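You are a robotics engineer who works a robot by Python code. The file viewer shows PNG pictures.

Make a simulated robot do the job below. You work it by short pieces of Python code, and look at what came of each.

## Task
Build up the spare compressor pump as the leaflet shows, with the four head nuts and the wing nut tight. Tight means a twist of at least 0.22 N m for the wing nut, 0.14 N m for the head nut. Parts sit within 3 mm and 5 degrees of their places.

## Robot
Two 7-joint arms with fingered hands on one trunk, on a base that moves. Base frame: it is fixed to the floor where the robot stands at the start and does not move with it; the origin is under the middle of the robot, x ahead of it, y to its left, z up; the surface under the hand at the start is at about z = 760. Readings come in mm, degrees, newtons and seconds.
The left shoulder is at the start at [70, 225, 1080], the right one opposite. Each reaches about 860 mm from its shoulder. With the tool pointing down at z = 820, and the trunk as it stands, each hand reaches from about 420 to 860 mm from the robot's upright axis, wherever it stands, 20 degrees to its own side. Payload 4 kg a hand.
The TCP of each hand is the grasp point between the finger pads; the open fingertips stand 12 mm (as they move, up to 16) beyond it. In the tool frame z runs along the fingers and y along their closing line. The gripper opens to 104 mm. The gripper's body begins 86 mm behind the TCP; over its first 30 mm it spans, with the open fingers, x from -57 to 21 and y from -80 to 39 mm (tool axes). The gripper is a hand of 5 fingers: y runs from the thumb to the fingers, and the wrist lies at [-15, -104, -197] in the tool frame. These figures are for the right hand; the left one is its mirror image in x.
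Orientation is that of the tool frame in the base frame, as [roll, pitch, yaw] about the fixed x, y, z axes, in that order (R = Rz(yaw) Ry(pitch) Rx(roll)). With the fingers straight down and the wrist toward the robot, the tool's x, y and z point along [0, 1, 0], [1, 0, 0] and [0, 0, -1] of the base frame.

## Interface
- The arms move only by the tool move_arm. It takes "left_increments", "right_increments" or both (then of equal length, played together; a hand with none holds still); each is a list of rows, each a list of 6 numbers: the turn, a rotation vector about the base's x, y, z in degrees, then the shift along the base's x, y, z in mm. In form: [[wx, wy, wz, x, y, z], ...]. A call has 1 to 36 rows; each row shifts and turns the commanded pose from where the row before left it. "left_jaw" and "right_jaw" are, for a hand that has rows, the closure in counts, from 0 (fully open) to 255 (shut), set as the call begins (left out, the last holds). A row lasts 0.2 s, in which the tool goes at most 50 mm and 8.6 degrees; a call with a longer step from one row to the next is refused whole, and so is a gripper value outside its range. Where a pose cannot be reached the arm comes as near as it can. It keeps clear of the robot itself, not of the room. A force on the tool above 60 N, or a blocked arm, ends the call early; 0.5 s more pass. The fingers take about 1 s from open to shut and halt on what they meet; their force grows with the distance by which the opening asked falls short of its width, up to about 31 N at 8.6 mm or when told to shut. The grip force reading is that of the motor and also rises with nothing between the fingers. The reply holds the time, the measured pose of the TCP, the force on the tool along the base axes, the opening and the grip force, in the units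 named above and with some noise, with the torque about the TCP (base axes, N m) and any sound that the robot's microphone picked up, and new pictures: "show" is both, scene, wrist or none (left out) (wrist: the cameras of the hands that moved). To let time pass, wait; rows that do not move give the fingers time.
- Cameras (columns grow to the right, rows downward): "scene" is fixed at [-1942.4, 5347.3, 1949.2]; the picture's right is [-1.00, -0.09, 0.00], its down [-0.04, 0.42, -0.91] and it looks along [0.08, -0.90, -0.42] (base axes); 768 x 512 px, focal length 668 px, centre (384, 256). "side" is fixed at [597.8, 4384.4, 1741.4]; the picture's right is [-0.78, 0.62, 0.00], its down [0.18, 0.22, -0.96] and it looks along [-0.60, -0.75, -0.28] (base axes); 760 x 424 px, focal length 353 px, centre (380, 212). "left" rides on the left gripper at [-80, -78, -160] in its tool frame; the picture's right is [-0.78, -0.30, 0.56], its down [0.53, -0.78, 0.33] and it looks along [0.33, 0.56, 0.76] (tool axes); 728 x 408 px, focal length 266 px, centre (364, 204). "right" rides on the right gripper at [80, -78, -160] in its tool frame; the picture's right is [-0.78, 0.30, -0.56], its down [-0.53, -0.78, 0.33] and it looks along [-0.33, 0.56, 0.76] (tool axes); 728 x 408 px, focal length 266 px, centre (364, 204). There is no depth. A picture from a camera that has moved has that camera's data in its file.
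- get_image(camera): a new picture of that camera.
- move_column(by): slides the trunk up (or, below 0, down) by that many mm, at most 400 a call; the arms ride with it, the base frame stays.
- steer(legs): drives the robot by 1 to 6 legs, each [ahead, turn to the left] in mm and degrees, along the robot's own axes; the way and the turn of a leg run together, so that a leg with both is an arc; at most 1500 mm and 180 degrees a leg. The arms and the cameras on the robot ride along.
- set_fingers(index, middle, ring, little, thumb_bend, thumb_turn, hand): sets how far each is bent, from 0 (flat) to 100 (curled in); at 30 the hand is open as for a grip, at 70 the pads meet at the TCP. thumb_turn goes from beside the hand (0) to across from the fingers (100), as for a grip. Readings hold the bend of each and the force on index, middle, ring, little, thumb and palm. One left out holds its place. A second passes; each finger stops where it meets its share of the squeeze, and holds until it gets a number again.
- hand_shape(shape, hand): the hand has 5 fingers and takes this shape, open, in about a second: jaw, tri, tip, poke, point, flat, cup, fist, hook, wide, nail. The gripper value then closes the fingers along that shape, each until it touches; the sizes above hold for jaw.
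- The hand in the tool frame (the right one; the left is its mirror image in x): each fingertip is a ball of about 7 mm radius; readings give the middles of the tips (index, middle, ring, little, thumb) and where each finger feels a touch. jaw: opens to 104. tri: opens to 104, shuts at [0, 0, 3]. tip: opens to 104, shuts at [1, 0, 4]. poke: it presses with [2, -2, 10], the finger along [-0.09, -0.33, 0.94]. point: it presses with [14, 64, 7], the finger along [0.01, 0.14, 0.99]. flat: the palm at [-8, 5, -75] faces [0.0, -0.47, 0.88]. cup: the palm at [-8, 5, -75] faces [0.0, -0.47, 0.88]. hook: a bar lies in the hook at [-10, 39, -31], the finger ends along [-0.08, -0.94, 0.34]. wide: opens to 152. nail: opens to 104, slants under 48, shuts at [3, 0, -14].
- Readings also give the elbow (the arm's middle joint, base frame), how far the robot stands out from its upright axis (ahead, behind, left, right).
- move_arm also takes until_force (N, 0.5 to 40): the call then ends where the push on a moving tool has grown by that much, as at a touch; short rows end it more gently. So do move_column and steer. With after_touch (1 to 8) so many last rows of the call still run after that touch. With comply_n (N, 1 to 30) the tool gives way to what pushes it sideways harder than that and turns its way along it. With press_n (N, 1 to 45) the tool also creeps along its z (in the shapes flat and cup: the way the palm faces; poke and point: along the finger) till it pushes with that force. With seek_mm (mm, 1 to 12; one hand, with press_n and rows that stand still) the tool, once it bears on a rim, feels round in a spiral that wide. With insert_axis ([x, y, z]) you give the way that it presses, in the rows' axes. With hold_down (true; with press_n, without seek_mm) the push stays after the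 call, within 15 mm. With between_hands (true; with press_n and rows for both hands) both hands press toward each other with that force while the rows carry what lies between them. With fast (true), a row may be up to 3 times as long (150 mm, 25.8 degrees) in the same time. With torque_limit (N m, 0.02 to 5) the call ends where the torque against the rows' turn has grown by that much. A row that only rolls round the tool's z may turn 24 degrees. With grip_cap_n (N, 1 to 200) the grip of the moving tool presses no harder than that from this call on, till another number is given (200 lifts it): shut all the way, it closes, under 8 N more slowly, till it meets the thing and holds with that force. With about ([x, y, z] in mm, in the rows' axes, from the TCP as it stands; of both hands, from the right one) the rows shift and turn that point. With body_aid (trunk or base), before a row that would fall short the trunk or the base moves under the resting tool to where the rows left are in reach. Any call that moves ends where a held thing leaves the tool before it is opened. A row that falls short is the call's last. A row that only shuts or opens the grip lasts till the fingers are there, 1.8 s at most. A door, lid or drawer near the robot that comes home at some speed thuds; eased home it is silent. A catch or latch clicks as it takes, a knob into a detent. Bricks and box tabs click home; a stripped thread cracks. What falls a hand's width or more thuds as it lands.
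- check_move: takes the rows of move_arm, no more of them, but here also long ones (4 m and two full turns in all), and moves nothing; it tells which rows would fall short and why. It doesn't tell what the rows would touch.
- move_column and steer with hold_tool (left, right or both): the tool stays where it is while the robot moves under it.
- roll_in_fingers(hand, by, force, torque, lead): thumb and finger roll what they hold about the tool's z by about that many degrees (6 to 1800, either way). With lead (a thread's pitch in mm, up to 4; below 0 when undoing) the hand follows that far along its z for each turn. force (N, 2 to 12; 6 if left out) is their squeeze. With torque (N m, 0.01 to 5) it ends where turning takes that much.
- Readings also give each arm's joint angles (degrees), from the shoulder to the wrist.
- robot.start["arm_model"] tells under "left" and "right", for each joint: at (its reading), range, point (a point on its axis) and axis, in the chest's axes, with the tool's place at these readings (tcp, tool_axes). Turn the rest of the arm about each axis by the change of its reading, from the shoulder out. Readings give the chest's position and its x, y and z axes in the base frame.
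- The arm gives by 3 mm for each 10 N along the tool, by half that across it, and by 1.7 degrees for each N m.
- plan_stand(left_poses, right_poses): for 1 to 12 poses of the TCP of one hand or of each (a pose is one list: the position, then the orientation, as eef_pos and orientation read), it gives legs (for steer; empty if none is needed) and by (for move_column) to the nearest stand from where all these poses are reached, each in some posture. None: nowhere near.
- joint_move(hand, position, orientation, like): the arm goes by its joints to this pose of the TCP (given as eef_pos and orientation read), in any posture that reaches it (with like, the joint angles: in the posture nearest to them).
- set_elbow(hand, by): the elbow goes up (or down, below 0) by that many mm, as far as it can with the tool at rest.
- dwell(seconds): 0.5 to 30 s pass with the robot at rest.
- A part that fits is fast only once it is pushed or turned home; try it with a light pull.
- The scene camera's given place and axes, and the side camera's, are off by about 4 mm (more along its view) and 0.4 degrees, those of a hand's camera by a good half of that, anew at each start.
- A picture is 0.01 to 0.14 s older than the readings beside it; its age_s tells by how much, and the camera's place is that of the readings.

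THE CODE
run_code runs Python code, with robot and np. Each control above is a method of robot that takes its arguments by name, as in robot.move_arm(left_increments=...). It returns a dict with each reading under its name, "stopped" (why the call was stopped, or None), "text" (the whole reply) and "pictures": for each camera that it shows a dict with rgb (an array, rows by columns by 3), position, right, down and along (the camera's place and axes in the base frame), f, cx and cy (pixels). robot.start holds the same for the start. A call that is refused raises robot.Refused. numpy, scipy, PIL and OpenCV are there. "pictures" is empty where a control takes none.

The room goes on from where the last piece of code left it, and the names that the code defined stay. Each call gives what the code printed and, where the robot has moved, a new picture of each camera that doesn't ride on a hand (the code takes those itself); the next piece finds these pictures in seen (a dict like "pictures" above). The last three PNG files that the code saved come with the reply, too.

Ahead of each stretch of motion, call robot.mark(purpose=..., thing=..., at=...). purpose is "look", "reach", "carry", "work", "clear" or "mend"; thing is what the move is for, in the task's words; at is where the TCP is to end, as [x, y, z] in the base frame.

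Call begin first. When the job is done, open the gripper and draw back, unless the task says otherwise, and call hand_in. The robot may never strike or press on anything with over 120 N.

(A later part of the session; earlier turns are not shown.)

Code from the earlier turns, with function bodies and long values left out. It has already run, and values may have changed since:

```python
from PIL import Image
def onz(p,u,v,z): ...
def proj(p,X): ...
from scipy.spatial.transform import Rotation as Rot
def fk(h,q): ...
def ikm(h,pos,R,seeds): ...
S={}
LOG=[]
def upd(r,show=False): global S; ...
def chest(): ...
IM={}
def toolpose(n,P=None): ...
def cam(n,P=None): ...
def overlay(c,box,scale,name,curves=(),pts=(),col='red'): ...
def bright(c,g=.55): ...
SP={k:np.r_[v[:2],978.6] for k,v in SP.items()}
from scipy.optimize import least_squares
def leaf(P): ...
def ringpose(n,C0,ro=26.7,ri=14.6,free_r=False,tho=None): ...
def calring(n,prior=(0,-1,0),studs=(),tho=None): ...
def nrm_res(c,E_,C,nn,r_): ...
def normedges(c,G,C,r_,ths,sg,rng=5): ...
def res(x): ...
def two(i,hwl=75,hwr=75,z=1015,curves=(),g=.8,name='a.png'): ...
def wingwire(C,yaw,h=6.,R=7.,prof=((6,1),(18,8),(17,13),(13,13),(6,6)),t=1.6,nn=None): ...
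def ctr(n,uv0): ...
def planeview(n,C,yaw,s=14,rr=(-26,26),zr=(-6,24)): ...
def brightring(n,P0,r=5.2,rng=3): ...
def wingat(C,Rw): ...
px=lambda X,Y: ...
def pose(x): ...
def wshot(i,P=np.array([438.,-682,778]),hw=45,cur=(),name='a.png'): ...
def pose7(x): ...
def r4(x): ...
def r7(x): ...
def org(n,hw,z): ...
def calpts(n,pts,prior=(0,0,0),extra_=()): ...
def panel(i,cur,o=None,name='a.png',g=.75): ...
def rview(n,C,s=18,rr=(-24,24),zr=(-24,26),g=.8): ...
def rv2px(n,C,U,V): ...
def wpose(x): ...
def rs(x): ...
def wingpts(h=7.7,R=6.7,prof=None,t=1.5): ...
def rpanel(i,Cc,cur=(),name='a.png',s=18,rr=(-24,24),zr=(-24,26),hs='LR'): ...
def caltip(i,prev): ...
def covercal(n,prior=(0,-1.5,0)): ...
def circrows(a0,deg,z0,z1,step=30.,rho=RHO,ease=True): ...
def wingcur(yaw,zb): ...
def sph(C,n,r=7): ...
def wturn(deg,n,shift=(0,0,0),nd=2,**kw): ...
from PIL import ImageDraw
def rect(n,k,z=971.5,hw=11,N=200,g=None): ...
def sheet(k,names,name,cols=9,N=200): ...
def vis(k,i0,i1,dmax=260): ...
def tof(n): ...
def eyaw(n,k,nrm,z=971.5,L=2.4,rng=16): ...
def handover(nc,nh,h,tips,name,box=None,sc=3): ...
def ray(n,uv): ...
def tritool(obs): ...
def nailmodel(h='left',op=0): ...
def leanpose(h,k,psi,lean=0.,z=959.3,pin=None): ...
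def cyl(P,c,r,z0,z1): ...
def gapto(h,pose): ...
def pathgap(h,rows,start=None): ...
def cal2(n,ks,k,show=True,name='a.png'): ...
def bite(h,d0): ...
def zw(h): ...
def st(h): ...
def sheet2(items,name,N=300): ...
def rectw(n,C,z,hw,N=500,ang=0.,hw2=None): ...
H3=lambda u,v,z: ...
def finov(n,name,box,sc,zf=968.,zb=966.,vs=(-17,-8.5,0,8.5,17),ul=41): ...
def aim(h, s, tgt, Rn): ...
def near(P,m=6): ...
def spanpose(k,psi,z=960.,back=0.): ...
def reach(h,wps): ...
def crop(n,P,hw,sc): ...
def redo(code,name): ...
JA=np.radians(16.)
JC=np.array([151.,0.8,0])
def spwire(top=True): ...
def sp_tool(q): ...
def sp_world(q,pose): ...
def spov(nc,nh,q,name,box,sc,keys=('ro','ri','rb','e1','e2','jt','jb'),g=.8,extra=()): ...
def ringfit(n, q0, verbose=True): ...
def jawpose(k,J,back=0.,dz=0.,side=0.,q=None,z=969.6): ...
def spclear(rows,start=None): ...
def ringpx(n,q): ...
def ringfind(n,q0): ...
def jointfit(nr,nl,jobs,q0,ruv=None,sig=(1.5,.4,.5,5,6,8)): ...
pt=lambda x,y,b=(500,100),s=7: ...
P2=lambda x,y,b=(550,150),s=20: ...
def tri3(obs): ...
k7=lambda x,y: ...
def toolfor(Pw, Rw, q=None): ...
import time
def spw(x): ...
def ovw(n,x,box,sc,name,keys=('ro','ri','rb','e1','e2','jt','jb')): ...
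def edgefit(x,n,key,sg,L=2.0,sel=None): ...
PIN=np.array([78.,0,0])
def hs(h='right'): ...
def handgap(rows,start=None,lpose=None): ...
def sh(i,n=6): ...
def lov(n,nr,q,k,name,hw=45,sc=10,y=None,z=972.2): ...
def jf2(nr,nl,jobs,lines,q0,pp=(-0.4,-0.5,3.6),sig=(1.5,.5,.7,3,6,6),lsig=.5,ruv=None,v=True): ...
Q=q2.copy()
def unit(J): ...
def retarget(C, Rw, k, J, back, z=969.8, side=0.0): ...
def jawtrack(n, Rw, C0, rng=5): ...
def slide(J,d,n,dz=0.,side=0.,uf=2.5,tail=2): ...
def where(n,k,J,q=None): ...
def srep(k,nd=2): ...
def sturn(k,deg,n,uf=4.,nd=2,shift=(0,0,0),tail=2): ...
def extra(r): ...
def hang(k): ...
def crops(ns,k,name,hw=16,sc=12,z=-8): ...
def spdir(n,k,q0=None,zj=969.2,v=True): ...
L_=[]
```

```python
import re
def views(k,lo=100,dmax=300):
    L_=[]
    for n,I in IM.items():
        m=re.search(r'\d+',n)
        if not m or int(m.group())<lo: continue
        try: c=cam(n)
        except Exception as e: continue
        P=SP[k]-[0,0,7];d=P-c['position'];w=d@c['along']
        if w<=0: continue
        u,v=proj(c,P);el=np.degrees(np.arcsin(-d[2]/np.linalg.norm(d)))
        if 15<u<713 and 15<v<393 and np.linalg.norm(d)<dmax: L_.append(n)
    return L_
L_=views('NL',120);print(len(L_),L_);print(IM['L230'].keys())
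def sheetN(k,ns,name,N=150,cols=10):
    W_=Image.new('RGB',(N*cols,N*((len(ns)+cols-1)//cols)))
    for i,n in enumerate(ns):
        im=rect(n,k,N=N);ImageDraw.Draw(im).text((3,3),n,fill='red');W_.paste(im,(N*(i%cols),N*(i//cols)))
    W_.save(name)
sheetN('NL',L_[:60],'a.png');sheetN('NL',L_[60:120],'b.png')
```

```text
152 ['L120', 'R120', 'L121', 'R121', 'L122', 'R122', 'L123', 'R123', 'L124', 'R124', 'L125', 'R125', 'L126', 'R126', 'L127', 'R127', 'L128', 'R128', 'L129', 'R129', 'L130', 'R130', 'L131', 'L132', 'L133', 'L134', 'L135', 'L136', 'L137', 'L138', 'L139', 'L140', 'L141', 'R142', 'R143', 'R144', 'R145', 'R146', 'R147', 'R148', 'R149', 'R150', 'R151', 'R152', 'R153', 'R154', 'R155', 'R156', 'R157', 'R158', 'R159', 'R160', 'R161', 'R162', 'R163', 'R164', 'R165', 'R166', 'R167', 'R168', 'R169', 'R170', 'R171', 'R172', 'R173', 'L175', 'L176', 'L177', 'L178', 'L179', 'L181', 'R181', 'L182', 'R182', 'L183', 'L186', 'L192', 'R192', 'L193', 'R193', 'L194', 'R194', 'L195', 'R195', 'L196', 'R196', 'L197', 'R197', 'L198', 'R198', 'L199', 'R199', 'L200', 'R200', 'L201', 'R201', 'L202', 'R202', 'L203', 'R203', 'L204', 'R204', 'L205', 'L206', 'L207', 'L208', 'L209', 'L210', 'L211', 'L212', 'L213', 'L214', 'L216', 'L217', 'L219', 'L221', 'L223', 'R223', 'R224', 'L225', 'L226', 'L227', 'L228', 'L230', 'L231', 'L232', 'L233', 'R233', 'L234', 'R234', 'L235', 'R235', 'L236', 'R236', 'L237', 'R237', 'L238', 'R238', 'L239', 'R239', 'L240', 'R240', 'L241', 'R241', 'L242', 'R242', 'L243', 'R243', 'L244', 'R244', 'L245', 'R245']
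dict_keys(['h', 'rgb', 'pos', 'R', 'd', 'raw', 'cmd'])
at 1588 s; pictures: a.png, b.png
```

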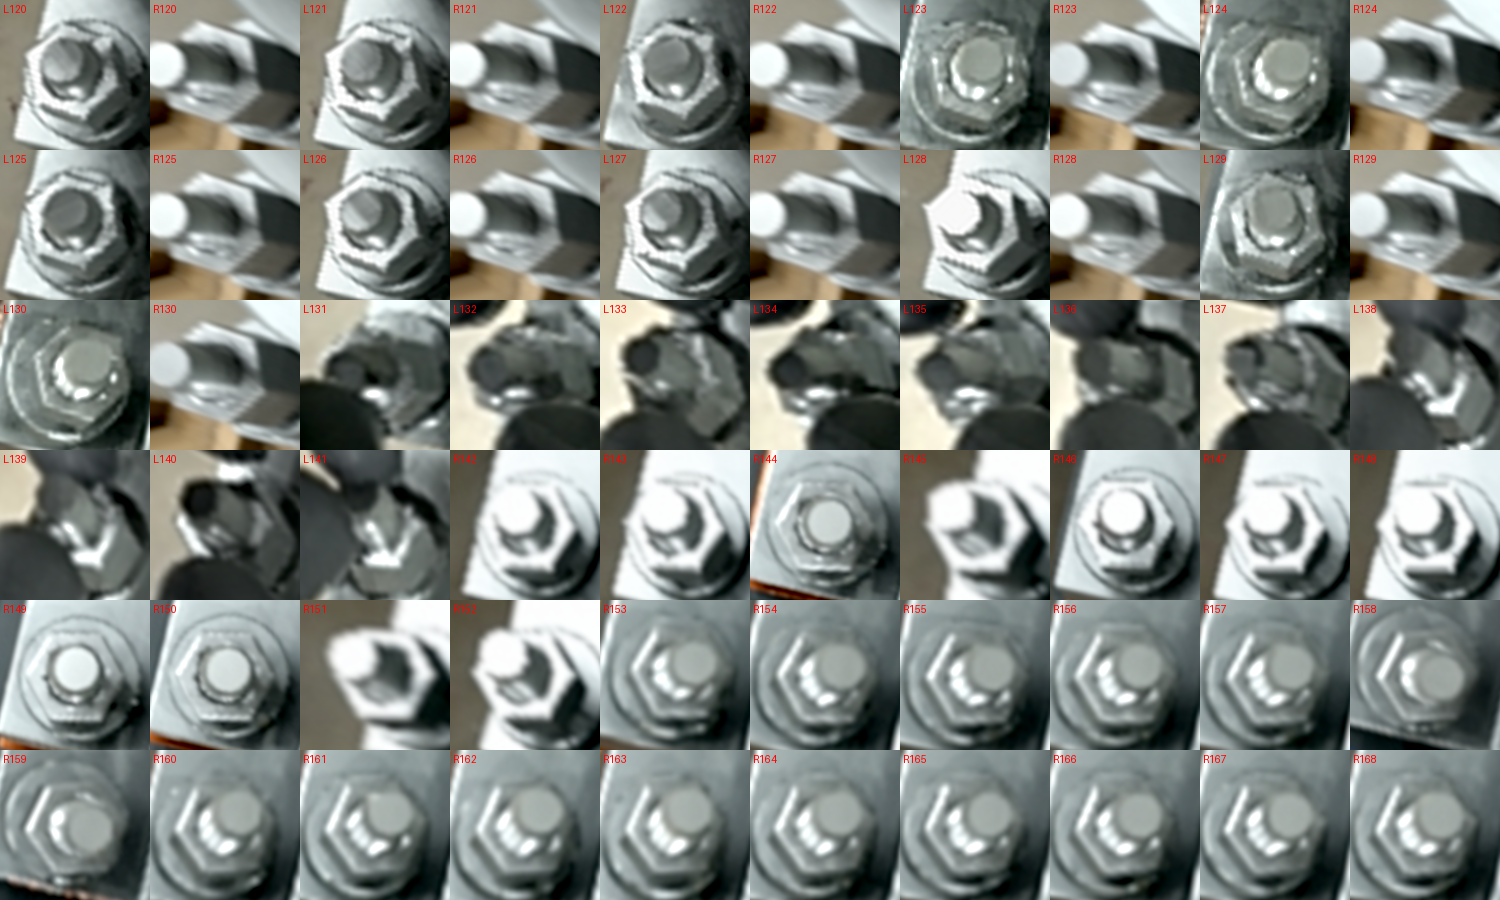

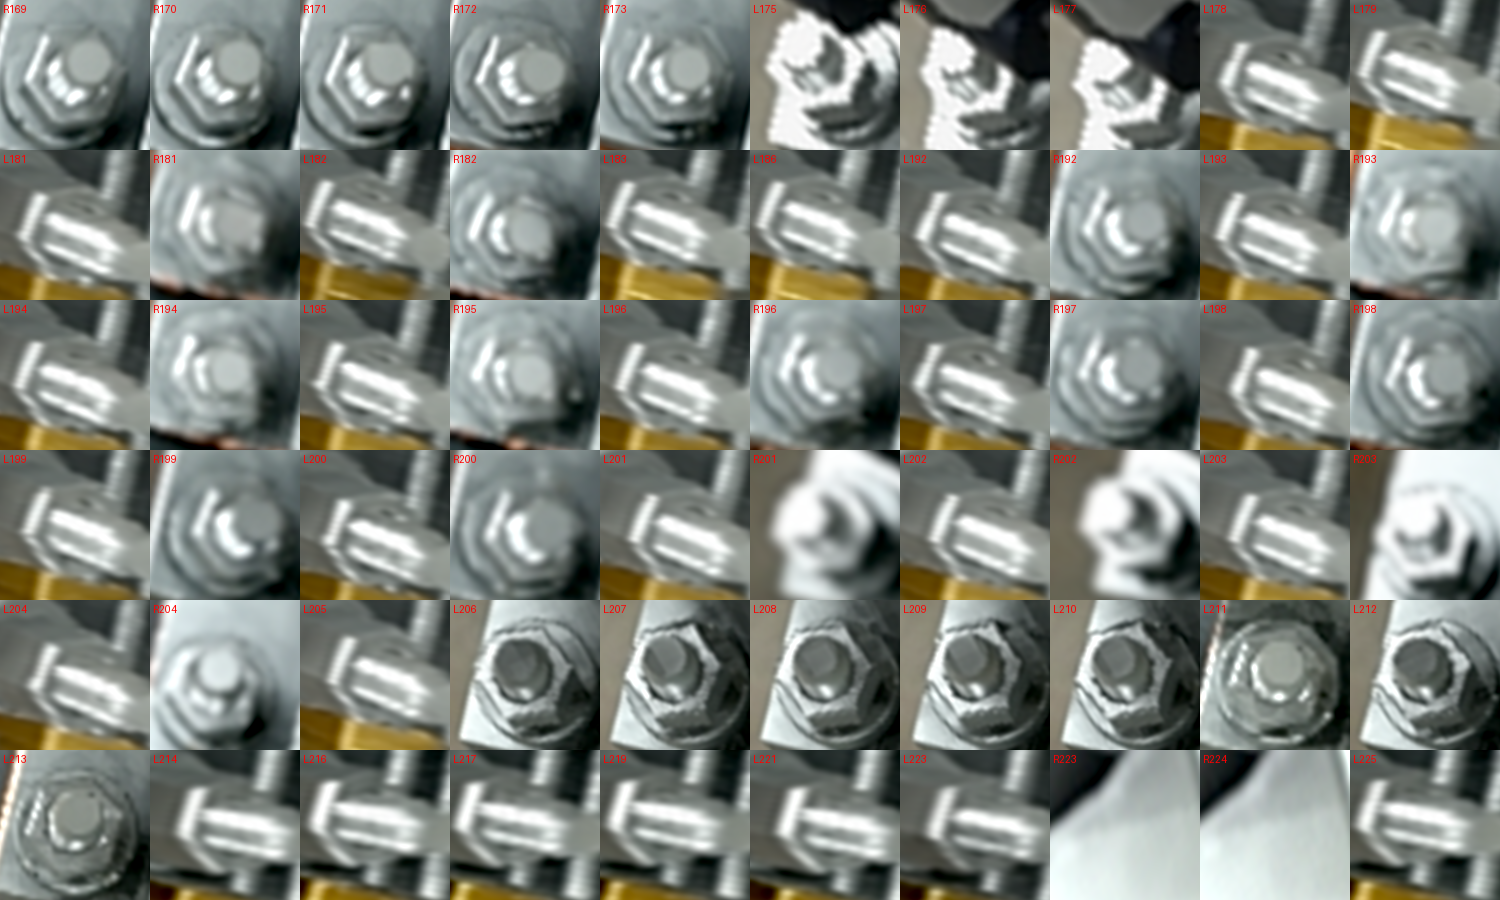

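```python
C0=(SP['NL'][:2]+SP['NR'][:2])/2
W_=Image.new('RGB',(1500,1000))
for i,n in enumerate(['L228','R233','R150','R171','L206','L213']):
    im=rectw(n,C0+[8,-2],965.5,50,N=500,ang=-103.6);d=ImageDraw.Draw(im);d.text((3,3),n,fill='red')
    for g in range(0,500,50): d.line([g,0,g,8],fill='red');d.line([0,g,8,g],fill='red')
    W_.paste(im,(500*(i%3),500*(i//3)))
W_.save('a.png')
overlay(bright(cam('R233'),.8),(400,290,520,408),8,'b.png')
```

```text
at 1588 s; pictures: a.png, b.png
```

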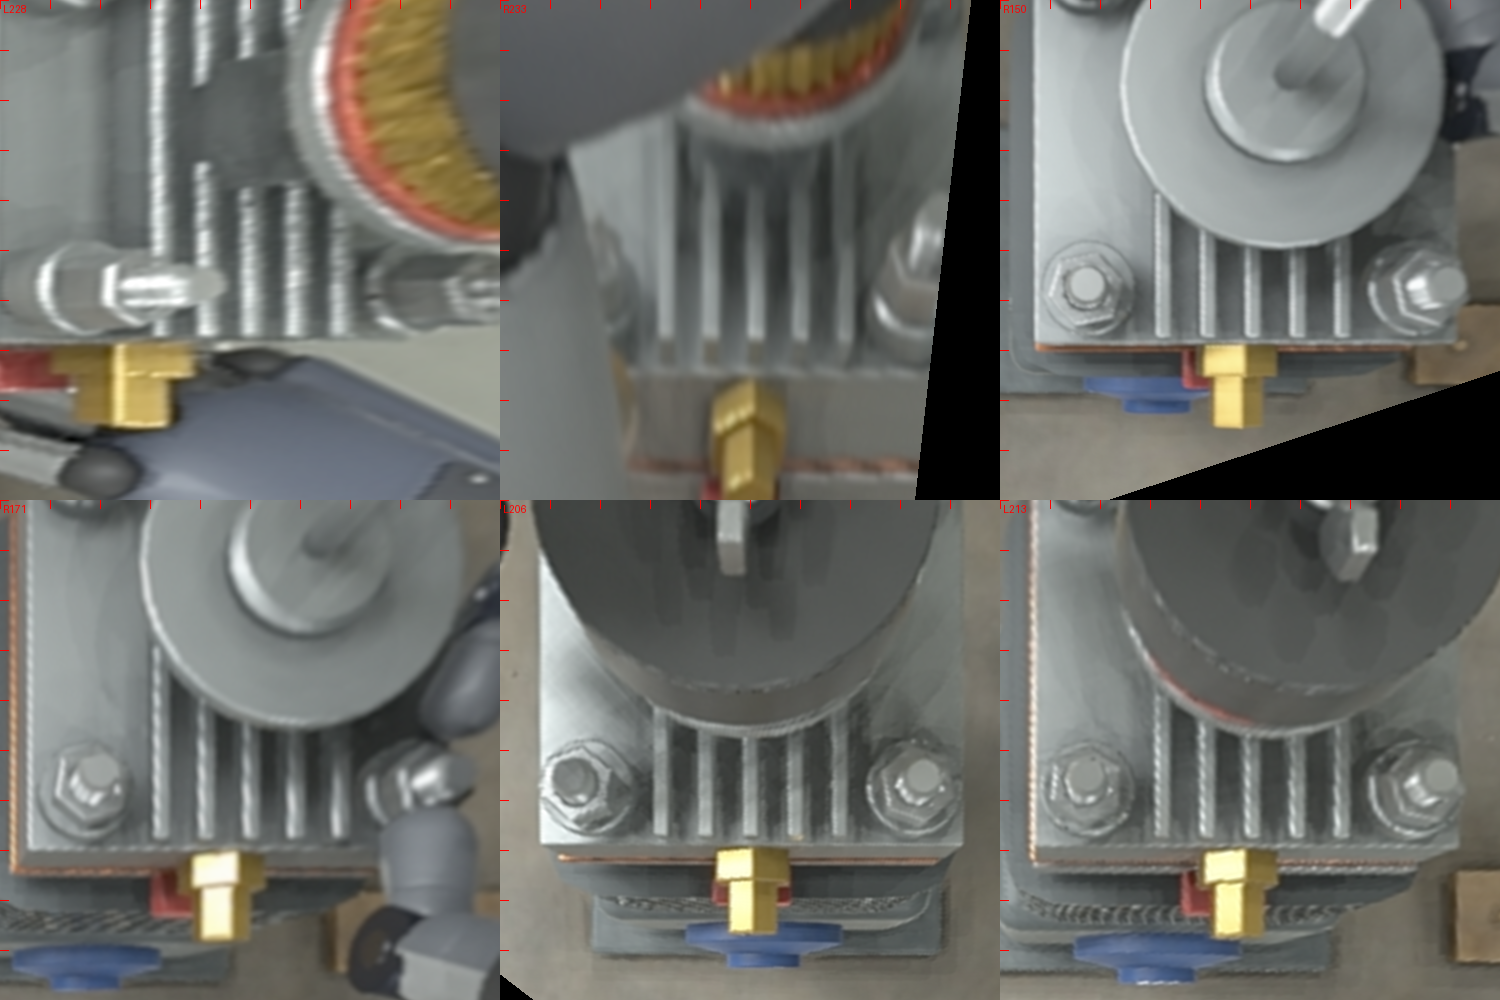

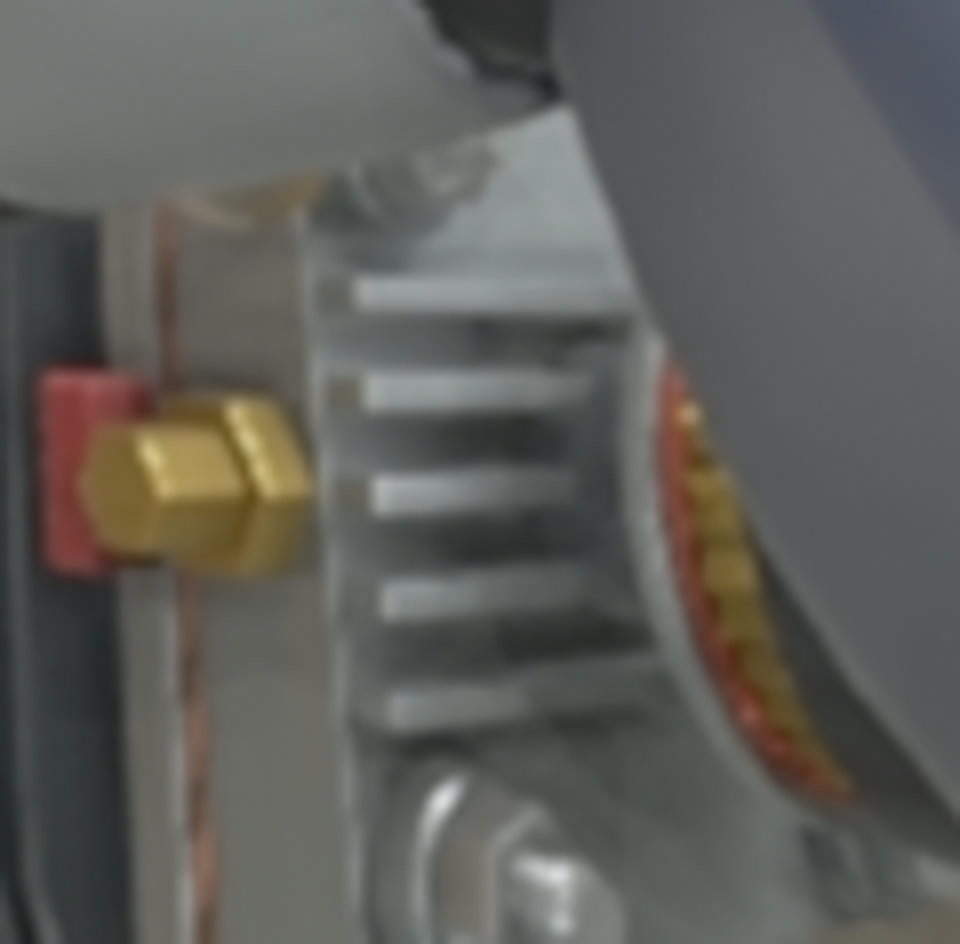

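```python
slide(-23.3,-10,5,uf=None);srep('NL',0);print(S['right_eef_pos'],S['right_orientation'])
sh(246,6);qq=ringfit('R246',Q)
lov('L246','R246',qq,'NL','a.png',hw=32,sc=12,y=7)
where('R246','NL',-23.3,qq)
```

```text
STOPPED: stopped in row 7 (right hand): the held thing left the tool; the commanded pose is now the measured one
stopped in row 7 (right hand): the held thing left the tool; the commanded pose is now the measured one
1591.8 w 0.0 ff [0.0, 0.1, 0.0, 0.1, 0.0, 0.0] tips [[8.9, 6.0, 3.3], [-9.3, 4.7, 4.5], [-0.4, -6.2, 2.5]] touch None F [-0.18, -0.26, -0.7] T [0.01, -0.02, 0.02] 
t 1592 psi 48.4 lev 84.2 Ftool [-0.  -0.3  0.7] rxF 0.027 Tz 0.020 sum 0.047 | ff [0.  0.1 0. ] Ft*lev -0.025 M 0.011 w 0.0 
[453.3, -319.2, 976.0] [-178.6, 1.2, 138.4]
numpy/_core/fromnumeric.py:3860: RuntimeWarning: Mean of empty slice.
  return _methods._mean(a, axis=axis, dtype=dtype,
numpy/_core/_methods.py:144: RuntimeWarning: invalid value encountered in scalar divide
  ret = ret.dtype.type(ret / rcount)
R246 q [-0.2 -0.7  3.3 -1.4  1.3 -0.4] 0 rms nan
back 11.8 side -3.7 z 973.1 J -25.2
at 1596 s; pictures: scene, side, a.png
```

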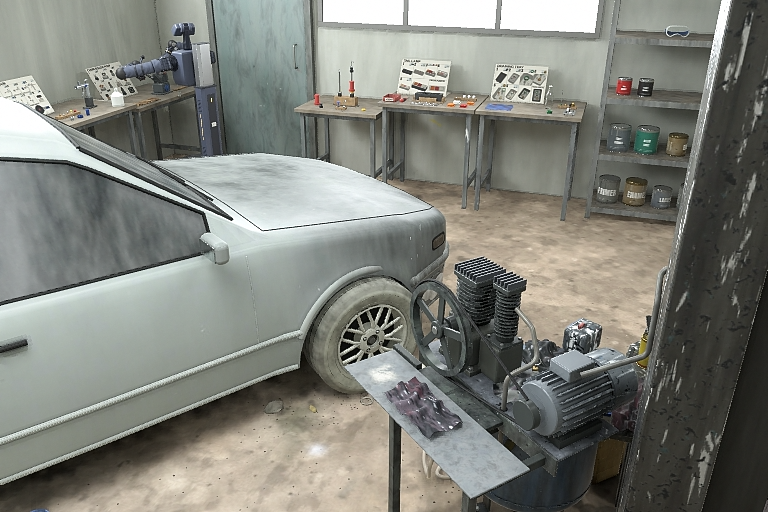

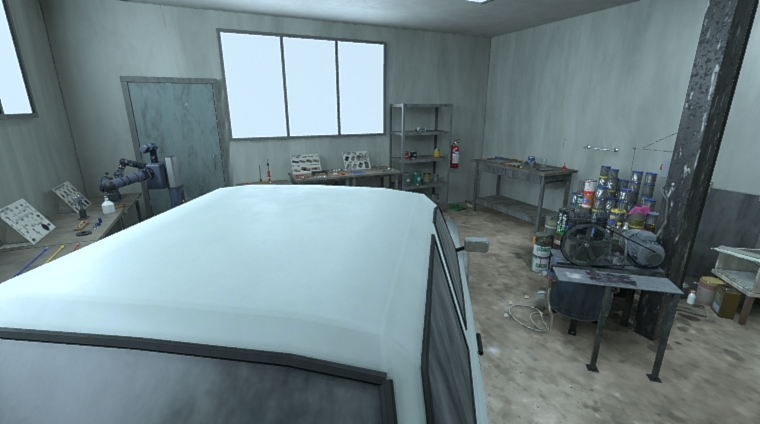

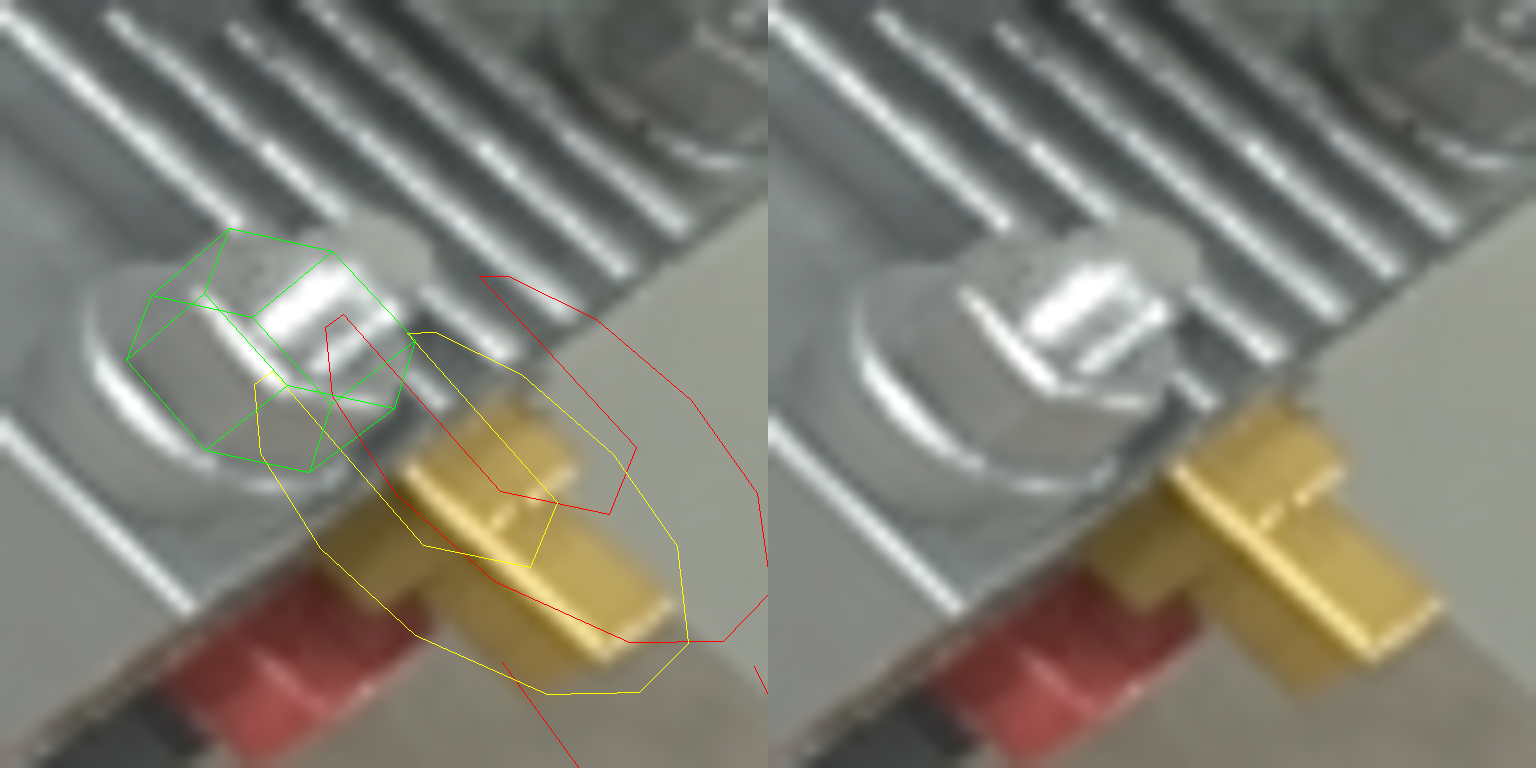

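```python
Image.fromarray(cam('R246')['rgb']).resize((1456,816),Image.LANCZOS).save('b.png')
Image.fromarray(cam('L246')['rgb']).resize((1456,816),Image.LANCZOS).save('c.png')
print(LOG[-1]['text'])
upd(robot.dwell(seconds=0.5));print(S.get('sound'))
```

```text
Traceback (most recent call last):
  File "code510", line 3, in <module>
    print(LOG[-1]['text'])
          ~~~~~~~^^^^^^^^
KeyError: 'text'
at 1596 s; pictures: b.png, c.png
```

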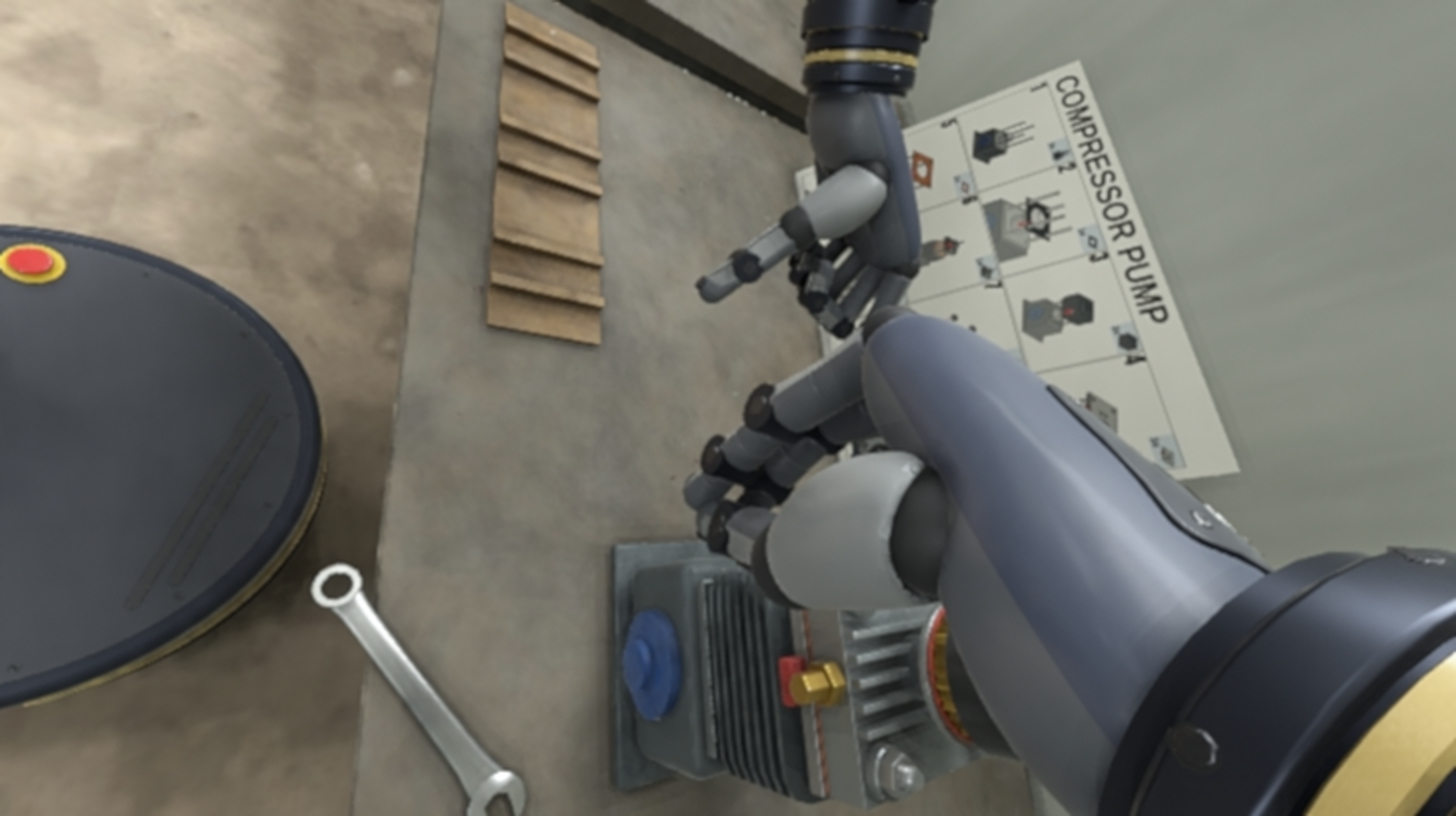

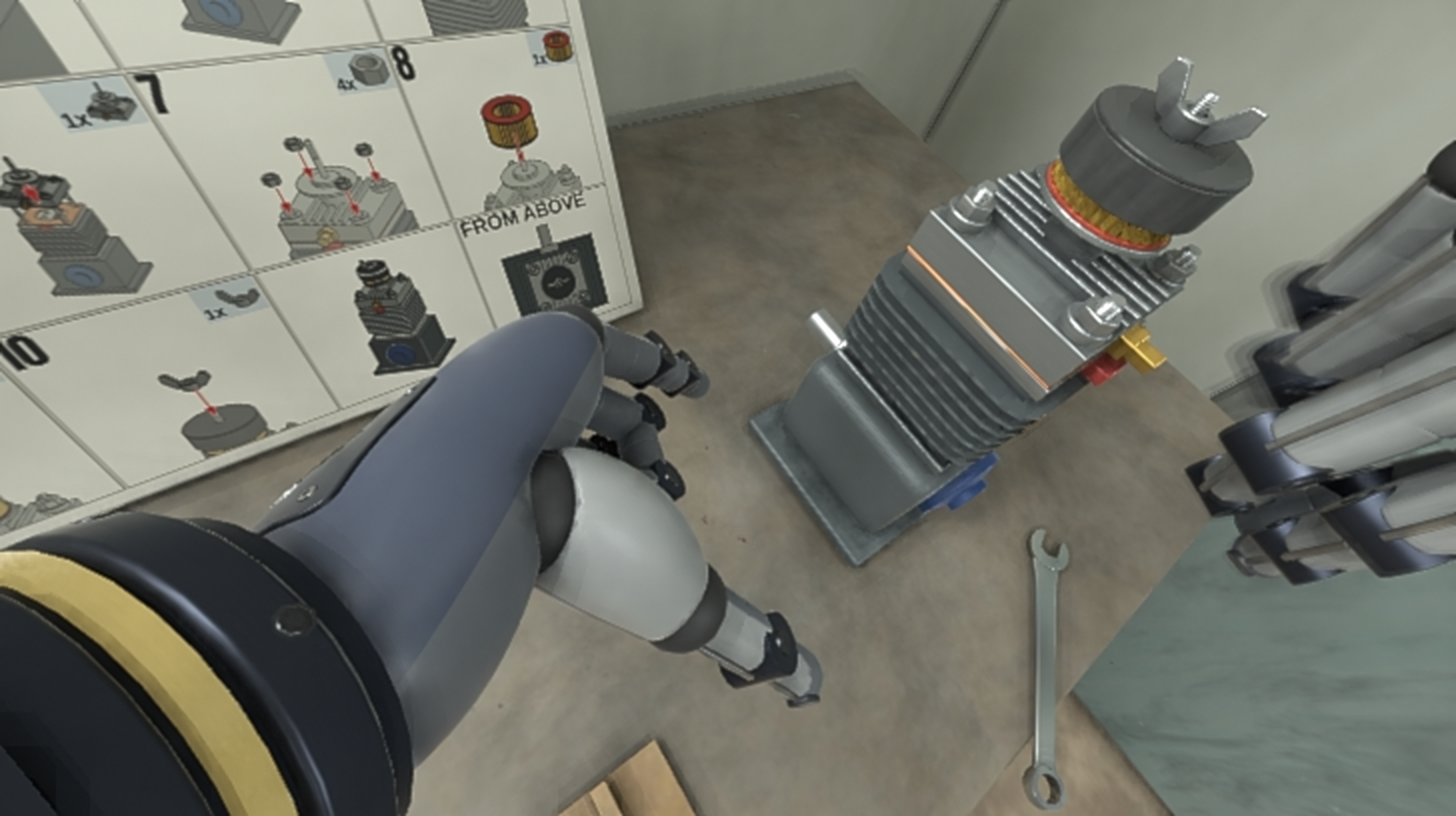

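```python
print(cal2('L246',('NL','FL'),'NL',show=False))
pl=lambda n,u,v,z:onz(cam(n),u/2,v/2,z)
ringL=pl('L246',1044,787,770);ringR=pl('R246',337,585,770);jawL=pl('L246',1050,548,767);jawR=pl('R246',498,803,767)
print(np.round([ringL,ringR,jawL,jawR],1))
print('edge',np.round([pl('R246',*p,761) for p in((442,0),(398,400),(378,560),(352,815))],1),np.round([pl('L246',*p,761) for p in((1072,692),(975,812),(1215,518))],1))
rc=ringR[:2];dj=np.degrees(np.arctan2(*(jawR-ringR)[1::-1]));print(dj)
A=rectw('R246',rc+unit(dj)[:2]*75,766,100,N=1400,ang=dj,hw2=35);B=rectw('L246',rc+unit(dj)[:2]*75,766,100,N=1400,ang=dj,hw2=35)
W_=Image.new('RGB',(1400,980));W_.paste(A,(0,0));W_.paste(B,(0,490));d=ImageDraw.Draw(W_)
for s_ in range(-20,180,10):
    d.line([(s_+25)*7,0,(s_+25)*7,12],fill='red');d.text(((s_+25)*7+2,12),str(s_),fill='red');d.line([(s_+25)*7,490,(s_+25)*7,502],fill='red')
d.line([0,245,30,245],fill='red');d.line([0,735,30,735],fill='red');W_.save('a.png')
```

```text
NL [11.4 -2.6  0.8] FL [ 9.3 -1.6  1. ] res [ 0.3 -0.  -0.2 -0. ]
L246 stud top in tool [-147.7   15.6   56. ] cam corr [-0.7 -1.3  1.2 -0.   0.  -0. ]
[-147.7   15.6   56. ]
[[ 350.8 -299.6  770. ]
 [ 346.2 -302.6  770. ]
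 [ 402.2 -441.2  767. ]
 [ 401.2 -440.8  767. ]]
edge [[ 472.7  141.   761. ]
 [ 389.9 -200.9  761. ]
 [ 366.1 -294.4  761. ]
 [ 338.3 -413.9  761. ]] [[ 349.6 -365.2  761. ]
 [ 373.6 -264.1  761. ]
 [ 296.3 -583.6  761. ]]
-68.28743870664788
at 1596 s; pictures: a.png
```

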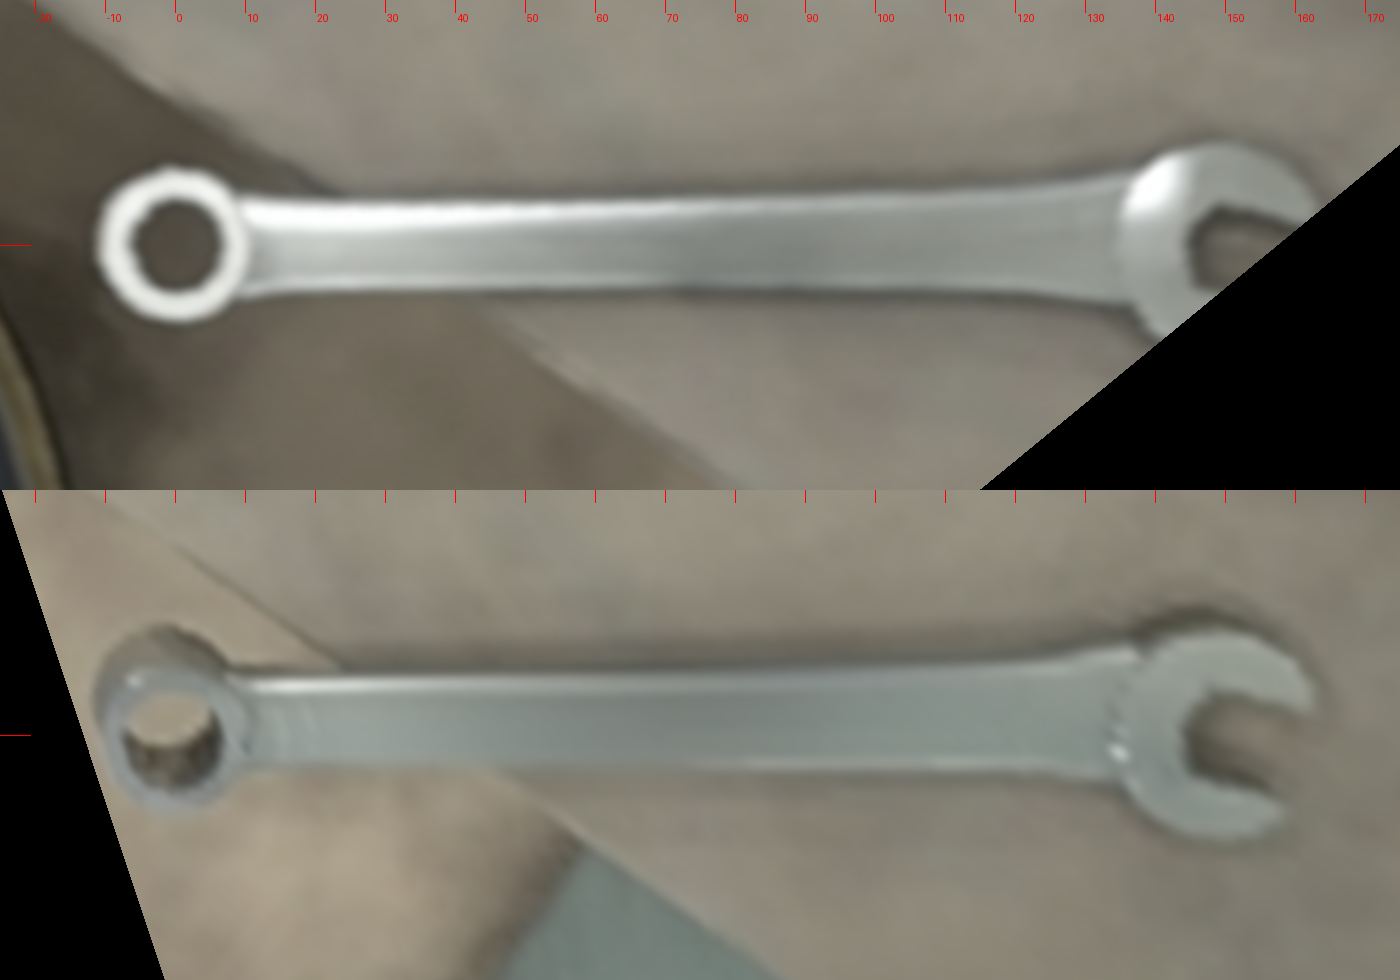

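```python
AM=robot.start['arm_model'];print({k:(v if k!='right' and k!='left' else None) for k,v in AM.items()});print(AM['right'])
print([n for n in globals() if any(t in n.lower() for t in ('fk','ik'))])
```

```text
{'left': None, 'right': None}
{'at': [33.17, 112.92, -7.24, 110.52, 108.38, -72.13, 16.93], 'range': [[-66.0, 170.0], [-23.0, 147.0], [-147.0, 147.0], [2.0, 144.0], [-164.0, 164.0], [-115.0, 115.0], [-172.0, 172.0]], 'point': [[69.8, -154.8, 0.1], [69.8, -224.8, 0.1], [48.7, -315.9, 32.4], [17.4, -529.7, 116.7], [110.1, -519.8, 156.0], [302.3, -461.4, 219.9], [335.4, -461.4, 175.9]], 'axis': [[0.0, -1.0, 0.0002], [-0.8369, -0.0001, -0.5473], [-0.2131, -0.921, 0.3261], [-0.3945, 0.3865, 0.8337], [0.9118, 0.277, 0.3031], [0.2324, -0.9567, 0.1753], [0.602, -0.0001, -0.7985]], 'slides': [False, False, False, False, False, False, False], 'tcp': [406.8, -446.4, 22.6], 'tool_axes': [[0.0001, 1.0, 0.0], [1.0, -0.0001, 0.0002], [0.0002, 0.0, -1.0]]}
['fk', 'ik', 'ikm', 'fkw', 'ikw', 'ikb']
at 1596 s; pictures: none, as the robot has not moved
```

```python
def Rflat(xdir,ydown):
    x=unit(xdir);y=np.array([0,0,-1. if ydown else 1.]);return np.c_[x,y,np.cross(x,y)]
rng_=np.random.default_rng(0)
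def seeds(h,n=5):
    rg=np.array(AM[h]['range']);return [S[h+'_joint angles']]+[rg.mean(1)+(rg[:,1]-rg[:,0])*rng_.uniform(-.35,.35,7) for i in range(n)]
def bestq(h,p,R_,dz=0.,sd=None,n=5):
    c,A=chest();c=c+[0,0,dz];q_,e,mg=ikm(h,A.T@(np.array(p)-c),A.T@R_,sd or seeds(h,n));el=A@fk(h,q_)[2][3]+c
    return q_,e,mg,el
t0=time.time()
for name,ydown,flip in (('R ydown jaw+x',True,0),('R yup jaw+x',False,0),('R ydown jaw-x',True,180),('R yup jaw-x',False,180)):
    print(name)
    for k,ds in (('pick',(-68,-40,0,30)),('NL',(-30,-60,-100)),('FL',(-50,-80,-110,-140)),('NR',(-10,30,70)),('FR',(30,60,100,-150))):
        for d_ in ds:
            p=np.r_[350,-320,764.] if k=='pick' else np.r_[SP[k][:2],970]-unit(d_)*115
            R_=Rflat(d_+flip,ydown);zd=np.degrees(np.arctan2(R_[1,2],R_[0,2]))
            if not -100<zd<110: continue
            q_,e,mg,el=bestq('right',p,R_,n=3)
            print('  ',k,d_,'zdir %.0f'%zd,'err %.0f mg %.0f'%(e,mg),np.round(q_),np.round(el))
print(time.time()-t0)
```

```text
R ydown jaw+x
   pick -68 zdir 22 err 0 mg 7 [  39.   71.  -95.  137.  -11.  -27. -120.] [ -41. -579.  995.]
   pick -40 zdir 50 err 0 mg 20 [ 25.  71. -65. 124.  98. -28. 122.] [ -56. -570.  983.]
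   pick 0 zdir 90 err 0 mg 44 [ 49.  56. -77. 100. -60.  68. -94.] [  47. -580.  966.]
   NL -30 zdir 60 err 0 mg 20 [ 74.  66. -75. 124. 118. -51. 136.] [  26. -603. 1056.]
   NL -60 zdir 30 err 0 mg 4 [  99.   54. -104.  140.   52.  -37. -134.] [  97. -600. 1120.]
   NL -100 zdir -10 err 0 mg 15 [ 100.   17. -103.  129.   38.  -82.  -79.] [ 278. -502. 1146.]
   FL -50 zdir 40 err 0 mg 20 [ 74.  52. -75. 124. -97.  44.  -0.] [ 101. -595. 1037.]
   FL -80 zdir 10 err 0 mg 18 [  89.   33.  -93.  126.   40.  -60. -112.] [ 211. -560. 1089.]
   FL -110 zdir -20 err 0 mg 33 [  98.   10. -101.  108.   41.  -81.  -82.] [ 308. -469. 1135.]
   FL -140 zdir -50 err 0 mg 15 [  99.   -8. -104.   76.   51.  -92.  -73.] [ 355. -378. 1137.]
   NR -10 zdir 80 err 0 mg 29 [ 63.  62. -57.  99. 130. -86. 105.] [  36. -598. 1025.]
   FR -150 zdir -60 err 0 mg 19 [  99.   -4. -106.   71.   53.  -92.  -73.] [ 345. -403. 1138.]
R yup jaw+x
   pick 0 zdir -90 err 0 mg 6 [-10. -13. -36.  71.  39. 109. -81.] [  53. -181.  776.]
   pick 30 zdir -60 err 0 mg 25 [-20.   2. -40.  88.  38.  88. -65.] [ -41. -225.  777.]
   NR 30 zdir -60 err 0 mg 21 [ -3.  18. -29. 123.  73.  59. -93.] [  -2. -355.  776.]
   NR 70 zdir -20 err 0 mg 32 [ 26.  60. -56. 112. -91. -60. 137.] [ -18. -561.  938.]
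   FR 30 zdir -60 err 0 mg 33 [ 13.  21. -38. 111. -98. -68.  85.] [  64. -411.  792.]
   FR 60 zdir -30 err 0 mg 37 [  9.  27. -20. 107.  71.  32. -53.] [  31. -432.  803.]
   FR 100 zdir 10 err 0 mg 66 [ 45.  43. -56.  73.  41.  49.  24.] [  98. -553.  923.]
R ydown jaw-x
   pick 0 zdir -90 err 0 mg 10 [  87.  -11. -131.  105.   76. -105.    3.] [ 360. -366. 1062.]
   pick 30 zdir -60 err 0 mg 20 [-20.  -3. -48. 123. 113.  87.  62.] [ -28. -196.  780.]
   NR 30 zdir -60 err 0 mg 8 [ 117.   35. -123.  136.   53.  -97.  -49.] [ 177. -553. 1212.]
   NR 70 zdir -20 err 0 mg 14 [  81.   69.  -84.  130.   40.  -60. -116.] [   9. -603. 1074.]
   FR 30 zdir -60 err 0 mg 21 [ 111.   32. -117.  122.   51.  -94.  -58.] [ 199. -550. 1190.]
   FR 60 zdir -30 err 0 mg 22 [  84.   56.  -86.  122.   36.  -71. -106.] [  85. -602. 1072.]
   FR 100 zdir 10 err 0 mg 50 [ 77.  56. -75.  94. -93.  42.  -5.] [  83. -601. 1052.]
R yup jaw-x
   pick -68 zdir 22 err 0 mg 46 [ -9.  40. -42.  93.  14.  69.  12.] [ -82. -438.  834.]
   pick -40 zdir 50 err 0 mg 32 [  4.  39. -43.  80.  -3.  83.  43.] [ -25. -461.  829.]
   pick 0 zdir 90 err 0 mg 0 [  51.   29. -109.   53. -162. -115. -135.] [ 167. -512.  899.]
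   NL -30 zdir 60 err 0 mg 41 [ 36.  52. -61. 103.  17.  62.  52.] [  38. -558.  923.]
   NL -60 zdir 30 err 0 mg 25 [ -6.   3.  -8. 119. 122. -45. -93.] [  25. -279.  763.]
   NL -100 zdir -10 err 0 mg 29 [ 17.  18. -58. 115.  79.  43. -75.] [  89. -400.  790.]
   FL -50 zdir 40 err 0 mg 41 [ 38.  43. -63. 103.  32.  44.  26.] [  78. -540.  898.]
   FL -80 zdir 10 err 0 mg 35 [ 24.  26. -54. 109.  64.  30. -36.] [  96. -455.  821.]
   FL -110 zdir -20 err 0 mg 35 [ 38.  12. -71.  97. -88. -64. 101.] [ 196. -424.  841.]
   FL -140 zdir -50 err 0 mg 16 [ 45.  -7. -69.  69. -88. -85.  90.] [ 275. -341.  866.]
   NR -10 zdir 80 err 0 mg 22 [ 35.  43. -41.  78.  -0.  93.  88.] [  72. -539.  896.]
   FR -150 zdir -60 err 0 mg 18 [ 46.  -5. -63.  64. -90. -86.  91.] [ 274. -356.  870.]
62.515469789505005
at 1596 s; pictures: none, as the robot has not moved
```

```python
AL=20.
def Ryup(d_,al=None): return Rflat(d_+180-(AL if al is None else al),False)
def showq(tag,p,R_,sd,dz=0.):
    q_,e,mg,el=bestq('right',p,R_,dz=dz,sd=sd);print(tag,'z %.0f'%np.degrees(np.arctan2(R_[1,2],R_[0,2])),'err %.0f mg %.0f'%(e,mg),np.round(q_),np.round(el));return q_
sd=[[-9,40,-42,93,14,69,12]]
qp=showq('pre',[305,-320,775],Ryup(-68),sd);q1=showq('pick',[350,-318,764],Ryup(-68),[qp])
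q1=showq('up',[370,-330,900],Ryup(-40),[q1])
for k,ds in (('NL',(-7,-30)),('NR',(-39,-55)),('NL',(-67,-90)),('FL',(-65,-95,-125)),('FR',(-130,-150))):
    for d_ in ds: q1=showq('%s %d'%(k,d_),np.r_[SP[k][:2],970]-unit(d_)*106,Ryup(d_),[q1,[24,26,-54,109,64,30,-36],[38,12,-71,97,-88,-64,101],[38,12,-71,97,92,64,-79]])
```

```text
pre z 2 err 0 mg 42 [-18.  45. -49. 102.  33.  73. -19.] [-121. -437.  857.]
pick z 2 err 0 mg 46 [-13.  38. -48.  98.  31.  68. -16.] [ -95. -419.  829.]
up z 30 err 0 mg 29 [  2.  57. -46. 115.  28.  56.  14.] [ -74. -519.  904.]
NL -7 z 63 err 0 mg 46 [ 28.  48. -45.  96.   6.  69.  68.] [  30. -541.  897.]
NL -30 z 40 err 0 mg 29 [ 31.  57. -63. 115.  35.  50.  22.] [   2. -561.  932.]
NR -39 z 31 err 0 mg 29 [ 26.  63. -58. 115.  42.  52.  15.] [ -27. -563.  948.]
NR -55 z 15 err 0 mg 21 [ 20.  56. -57. 123.  61.  45. -18.] [ -21. -544.  911.]
NL -67 z 3 err 0 mg 19 [ 12.  34. -55. 125.  72.  37. -55.] [  21. -459.  819.]
NL -90 z -20 err 0 mg 28 [ 15.  16. -61. 116.  79.  53. -86.] [  86. -386.  785.]
FL -65 z 5 err 0 mg 30 [ 22.  30. -55. 114.  72.  35. -47.] [  72. -466.  825.]
FL -95 z -25 err 0 mg 35 [ 32.  12. -68. 102. -91. -65.  94.] [ 173. -407.  819.]
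FL -125 z -55 err 0 mg 14 [ 40.  -9. -67.  71. -93. -88.  85.] [ 265. -322.  852.]
FR -130 z -60 err 0 mg 19 [ 39.  -4. -61.  73. -95. -85.  85.] [ 250. -348.  846.]
FR -150 z -80 err 0 mg 5 [  53.  -18.  -61.   39.  -89. -102.   89.] [ 320. -299.  913.]
at 1596 s; pictures: none, as the robot has not moved
```

```python
for al in (20,30,40):
    for dz in (-150,0):
        q1=[35,43,-41,78,0,93,88]
        for d_ in (30,50):
            q1=showq('al %d dz %d FR %d'%(al,dz,d_),np.r_[SP['FR'][:2],970]-unit(d_)*106,Ryup(d_,al),[q1,[60,60,-70,80,-150,-90,-90]],dz=dz)
for al in (20,30):
    for dz in (-100,0,100):
        q1=[39,-4,-61,73,-95,-85,85]
        for d_ in (-130,-150):
            q1=showq('al %d dz %d FR %d'%(al,dz,d_),np.r_[SP['FR'][:2],970]-unit(d_)*106,Ryup(d_,al),[q1,[39,-4,-61,73,85,85,-95]],dz=dz)
```

```text
al 20 dz -150 FR 30 z 100 err 18 mg 0 [ 70.  22. -39.  32.  -0. 115. 120.] [ 248. -519.  853.]
al 20 dz -150 FR 50 z 120 err 89 mg 0 [ 67.  16. -28.  36.  -0. 115. 139.] [ 264. -496.  836.]
al 20 dz 0 FR 30 z 100 err 62 mg 0 [ 57.  26. -47.  39.  -0. 115. 105.] [ 205. -518.  938.]
al 20 dz 0 FR 50 z 120 err 139 mg 0 [ 55.  21. -38.  43.  -0. 115. 124.] [ 218. -500.  925.]
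al 30 dz -150 FR 30 z 90 err 0 mg 4 [ 71.  26. -45.  34.   3. 111. 112.] [ 231. -533.  856.]
al 30 dz -150 FR 50 z 110 err 69 mg 0 [ 70.  19. -34.  32.  -0. 115. 129.] [ 257. -509.  850.]
al 30 dz 0 FR 30 z 90 err 34 mg 0 [ 58.  26. -49.  34.  -0. 115.  99.] [ 206. -521.  943.]
al 30 dz 0 FR 50 z 110 err 114 mg 0 [ 57.  24. -44.  39.  -0. 115. 114.] [ 214. -512.  938.]
al 40 dz -150 FR 30 z 80 err 0 mg 18 [ 65.  34. -45.  49.   4.  97. 105.] [ 185. -554.  837.]
al 40 dz -150 FR 50 z 100 err 46 mg 0 [ 72.  21. -39.  27.  -0. 115. 121.] [ 253. -517.  863.]
al 40 dz 0 FR 30 z 80 err 6 mg 0 [ 59.  26. -50.  29.  -0. 115.  93.] [ 210. -521.  947.]
al 40 dz 0 FR 50 z 100 err 87 mg 0 [ 59.  25. -47.  34.  -0. 115. 107.] [ 214. -517.  947.]
al 20 dz -100 FR -130 z -60 err 0 mg 20 [ 48.  -3. -60.  84. -86. -83.  71.] [ 277. -370.  779.]
al 20 dz -100 FR -150 z -80 err 0 mg 9 [ 58. -14. -59.  55. -87. -97.  74.] [ 328. -328.  834.]
al 20 dz 0 FR -130 z -60 err 0 mg 19 [ 39.  -4. -61.  73. -95. -85.  85.] [ 250. -348.  846.]
al 20 dz 0 FR -150 z -80 err 0 mg 5 [  53.  -18.  -61.   39.  -89. -102.   89.] [ 320. -299.  913.]
al 20 dz 100 FR -130 z -60 err 0 mg 15 [ 36.  -8. -62.  55. -99. -91. 101.] [ 245. -319.  935.]
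al 20 dz 100 FR -150 z -80 err 17 mg 0 [ 54. -23. -89.  17. 122. 108. -71.] [ 325. -267. 1020.]
al 30 dz -100 FR -130 z -70 err 0 mg 14 [ 50.  -9. -59.  74. -90. -91.  69.] [ 297. -345.  793.]
al 30 dz -100 FR -150 z -90 err 0 mg 2 [  65.  -21.  -61.   36.  -84. -106.   76.] [ 351. -296.  873.]
al 30 dz 0 FR -130 z -70 err 0 mg 13 [ 42. -10. -60.  63. -96. -93.  83.] [ 275. -321.  861.]
al 30 dz 0 FR -150 z -90 err 11 mg 0 [ 65. -23. -89.  23. 127. 114. -87.] [ 349. -281.  966.]
al 30 dz 100 FR -130 z -70 err 0 mg 7 [  40.  -16.  -62.   41.  -97. -100.  101.] [ 276. -287.  959.]
al 30 dz 100 FR -150 z -90 err 42 mg 0 [ 55. -23. -90.  18. 126. 113. -77.] [ 328. -269. 1026.]
at 1596 s; pictures: none, as the robot has not moved
```

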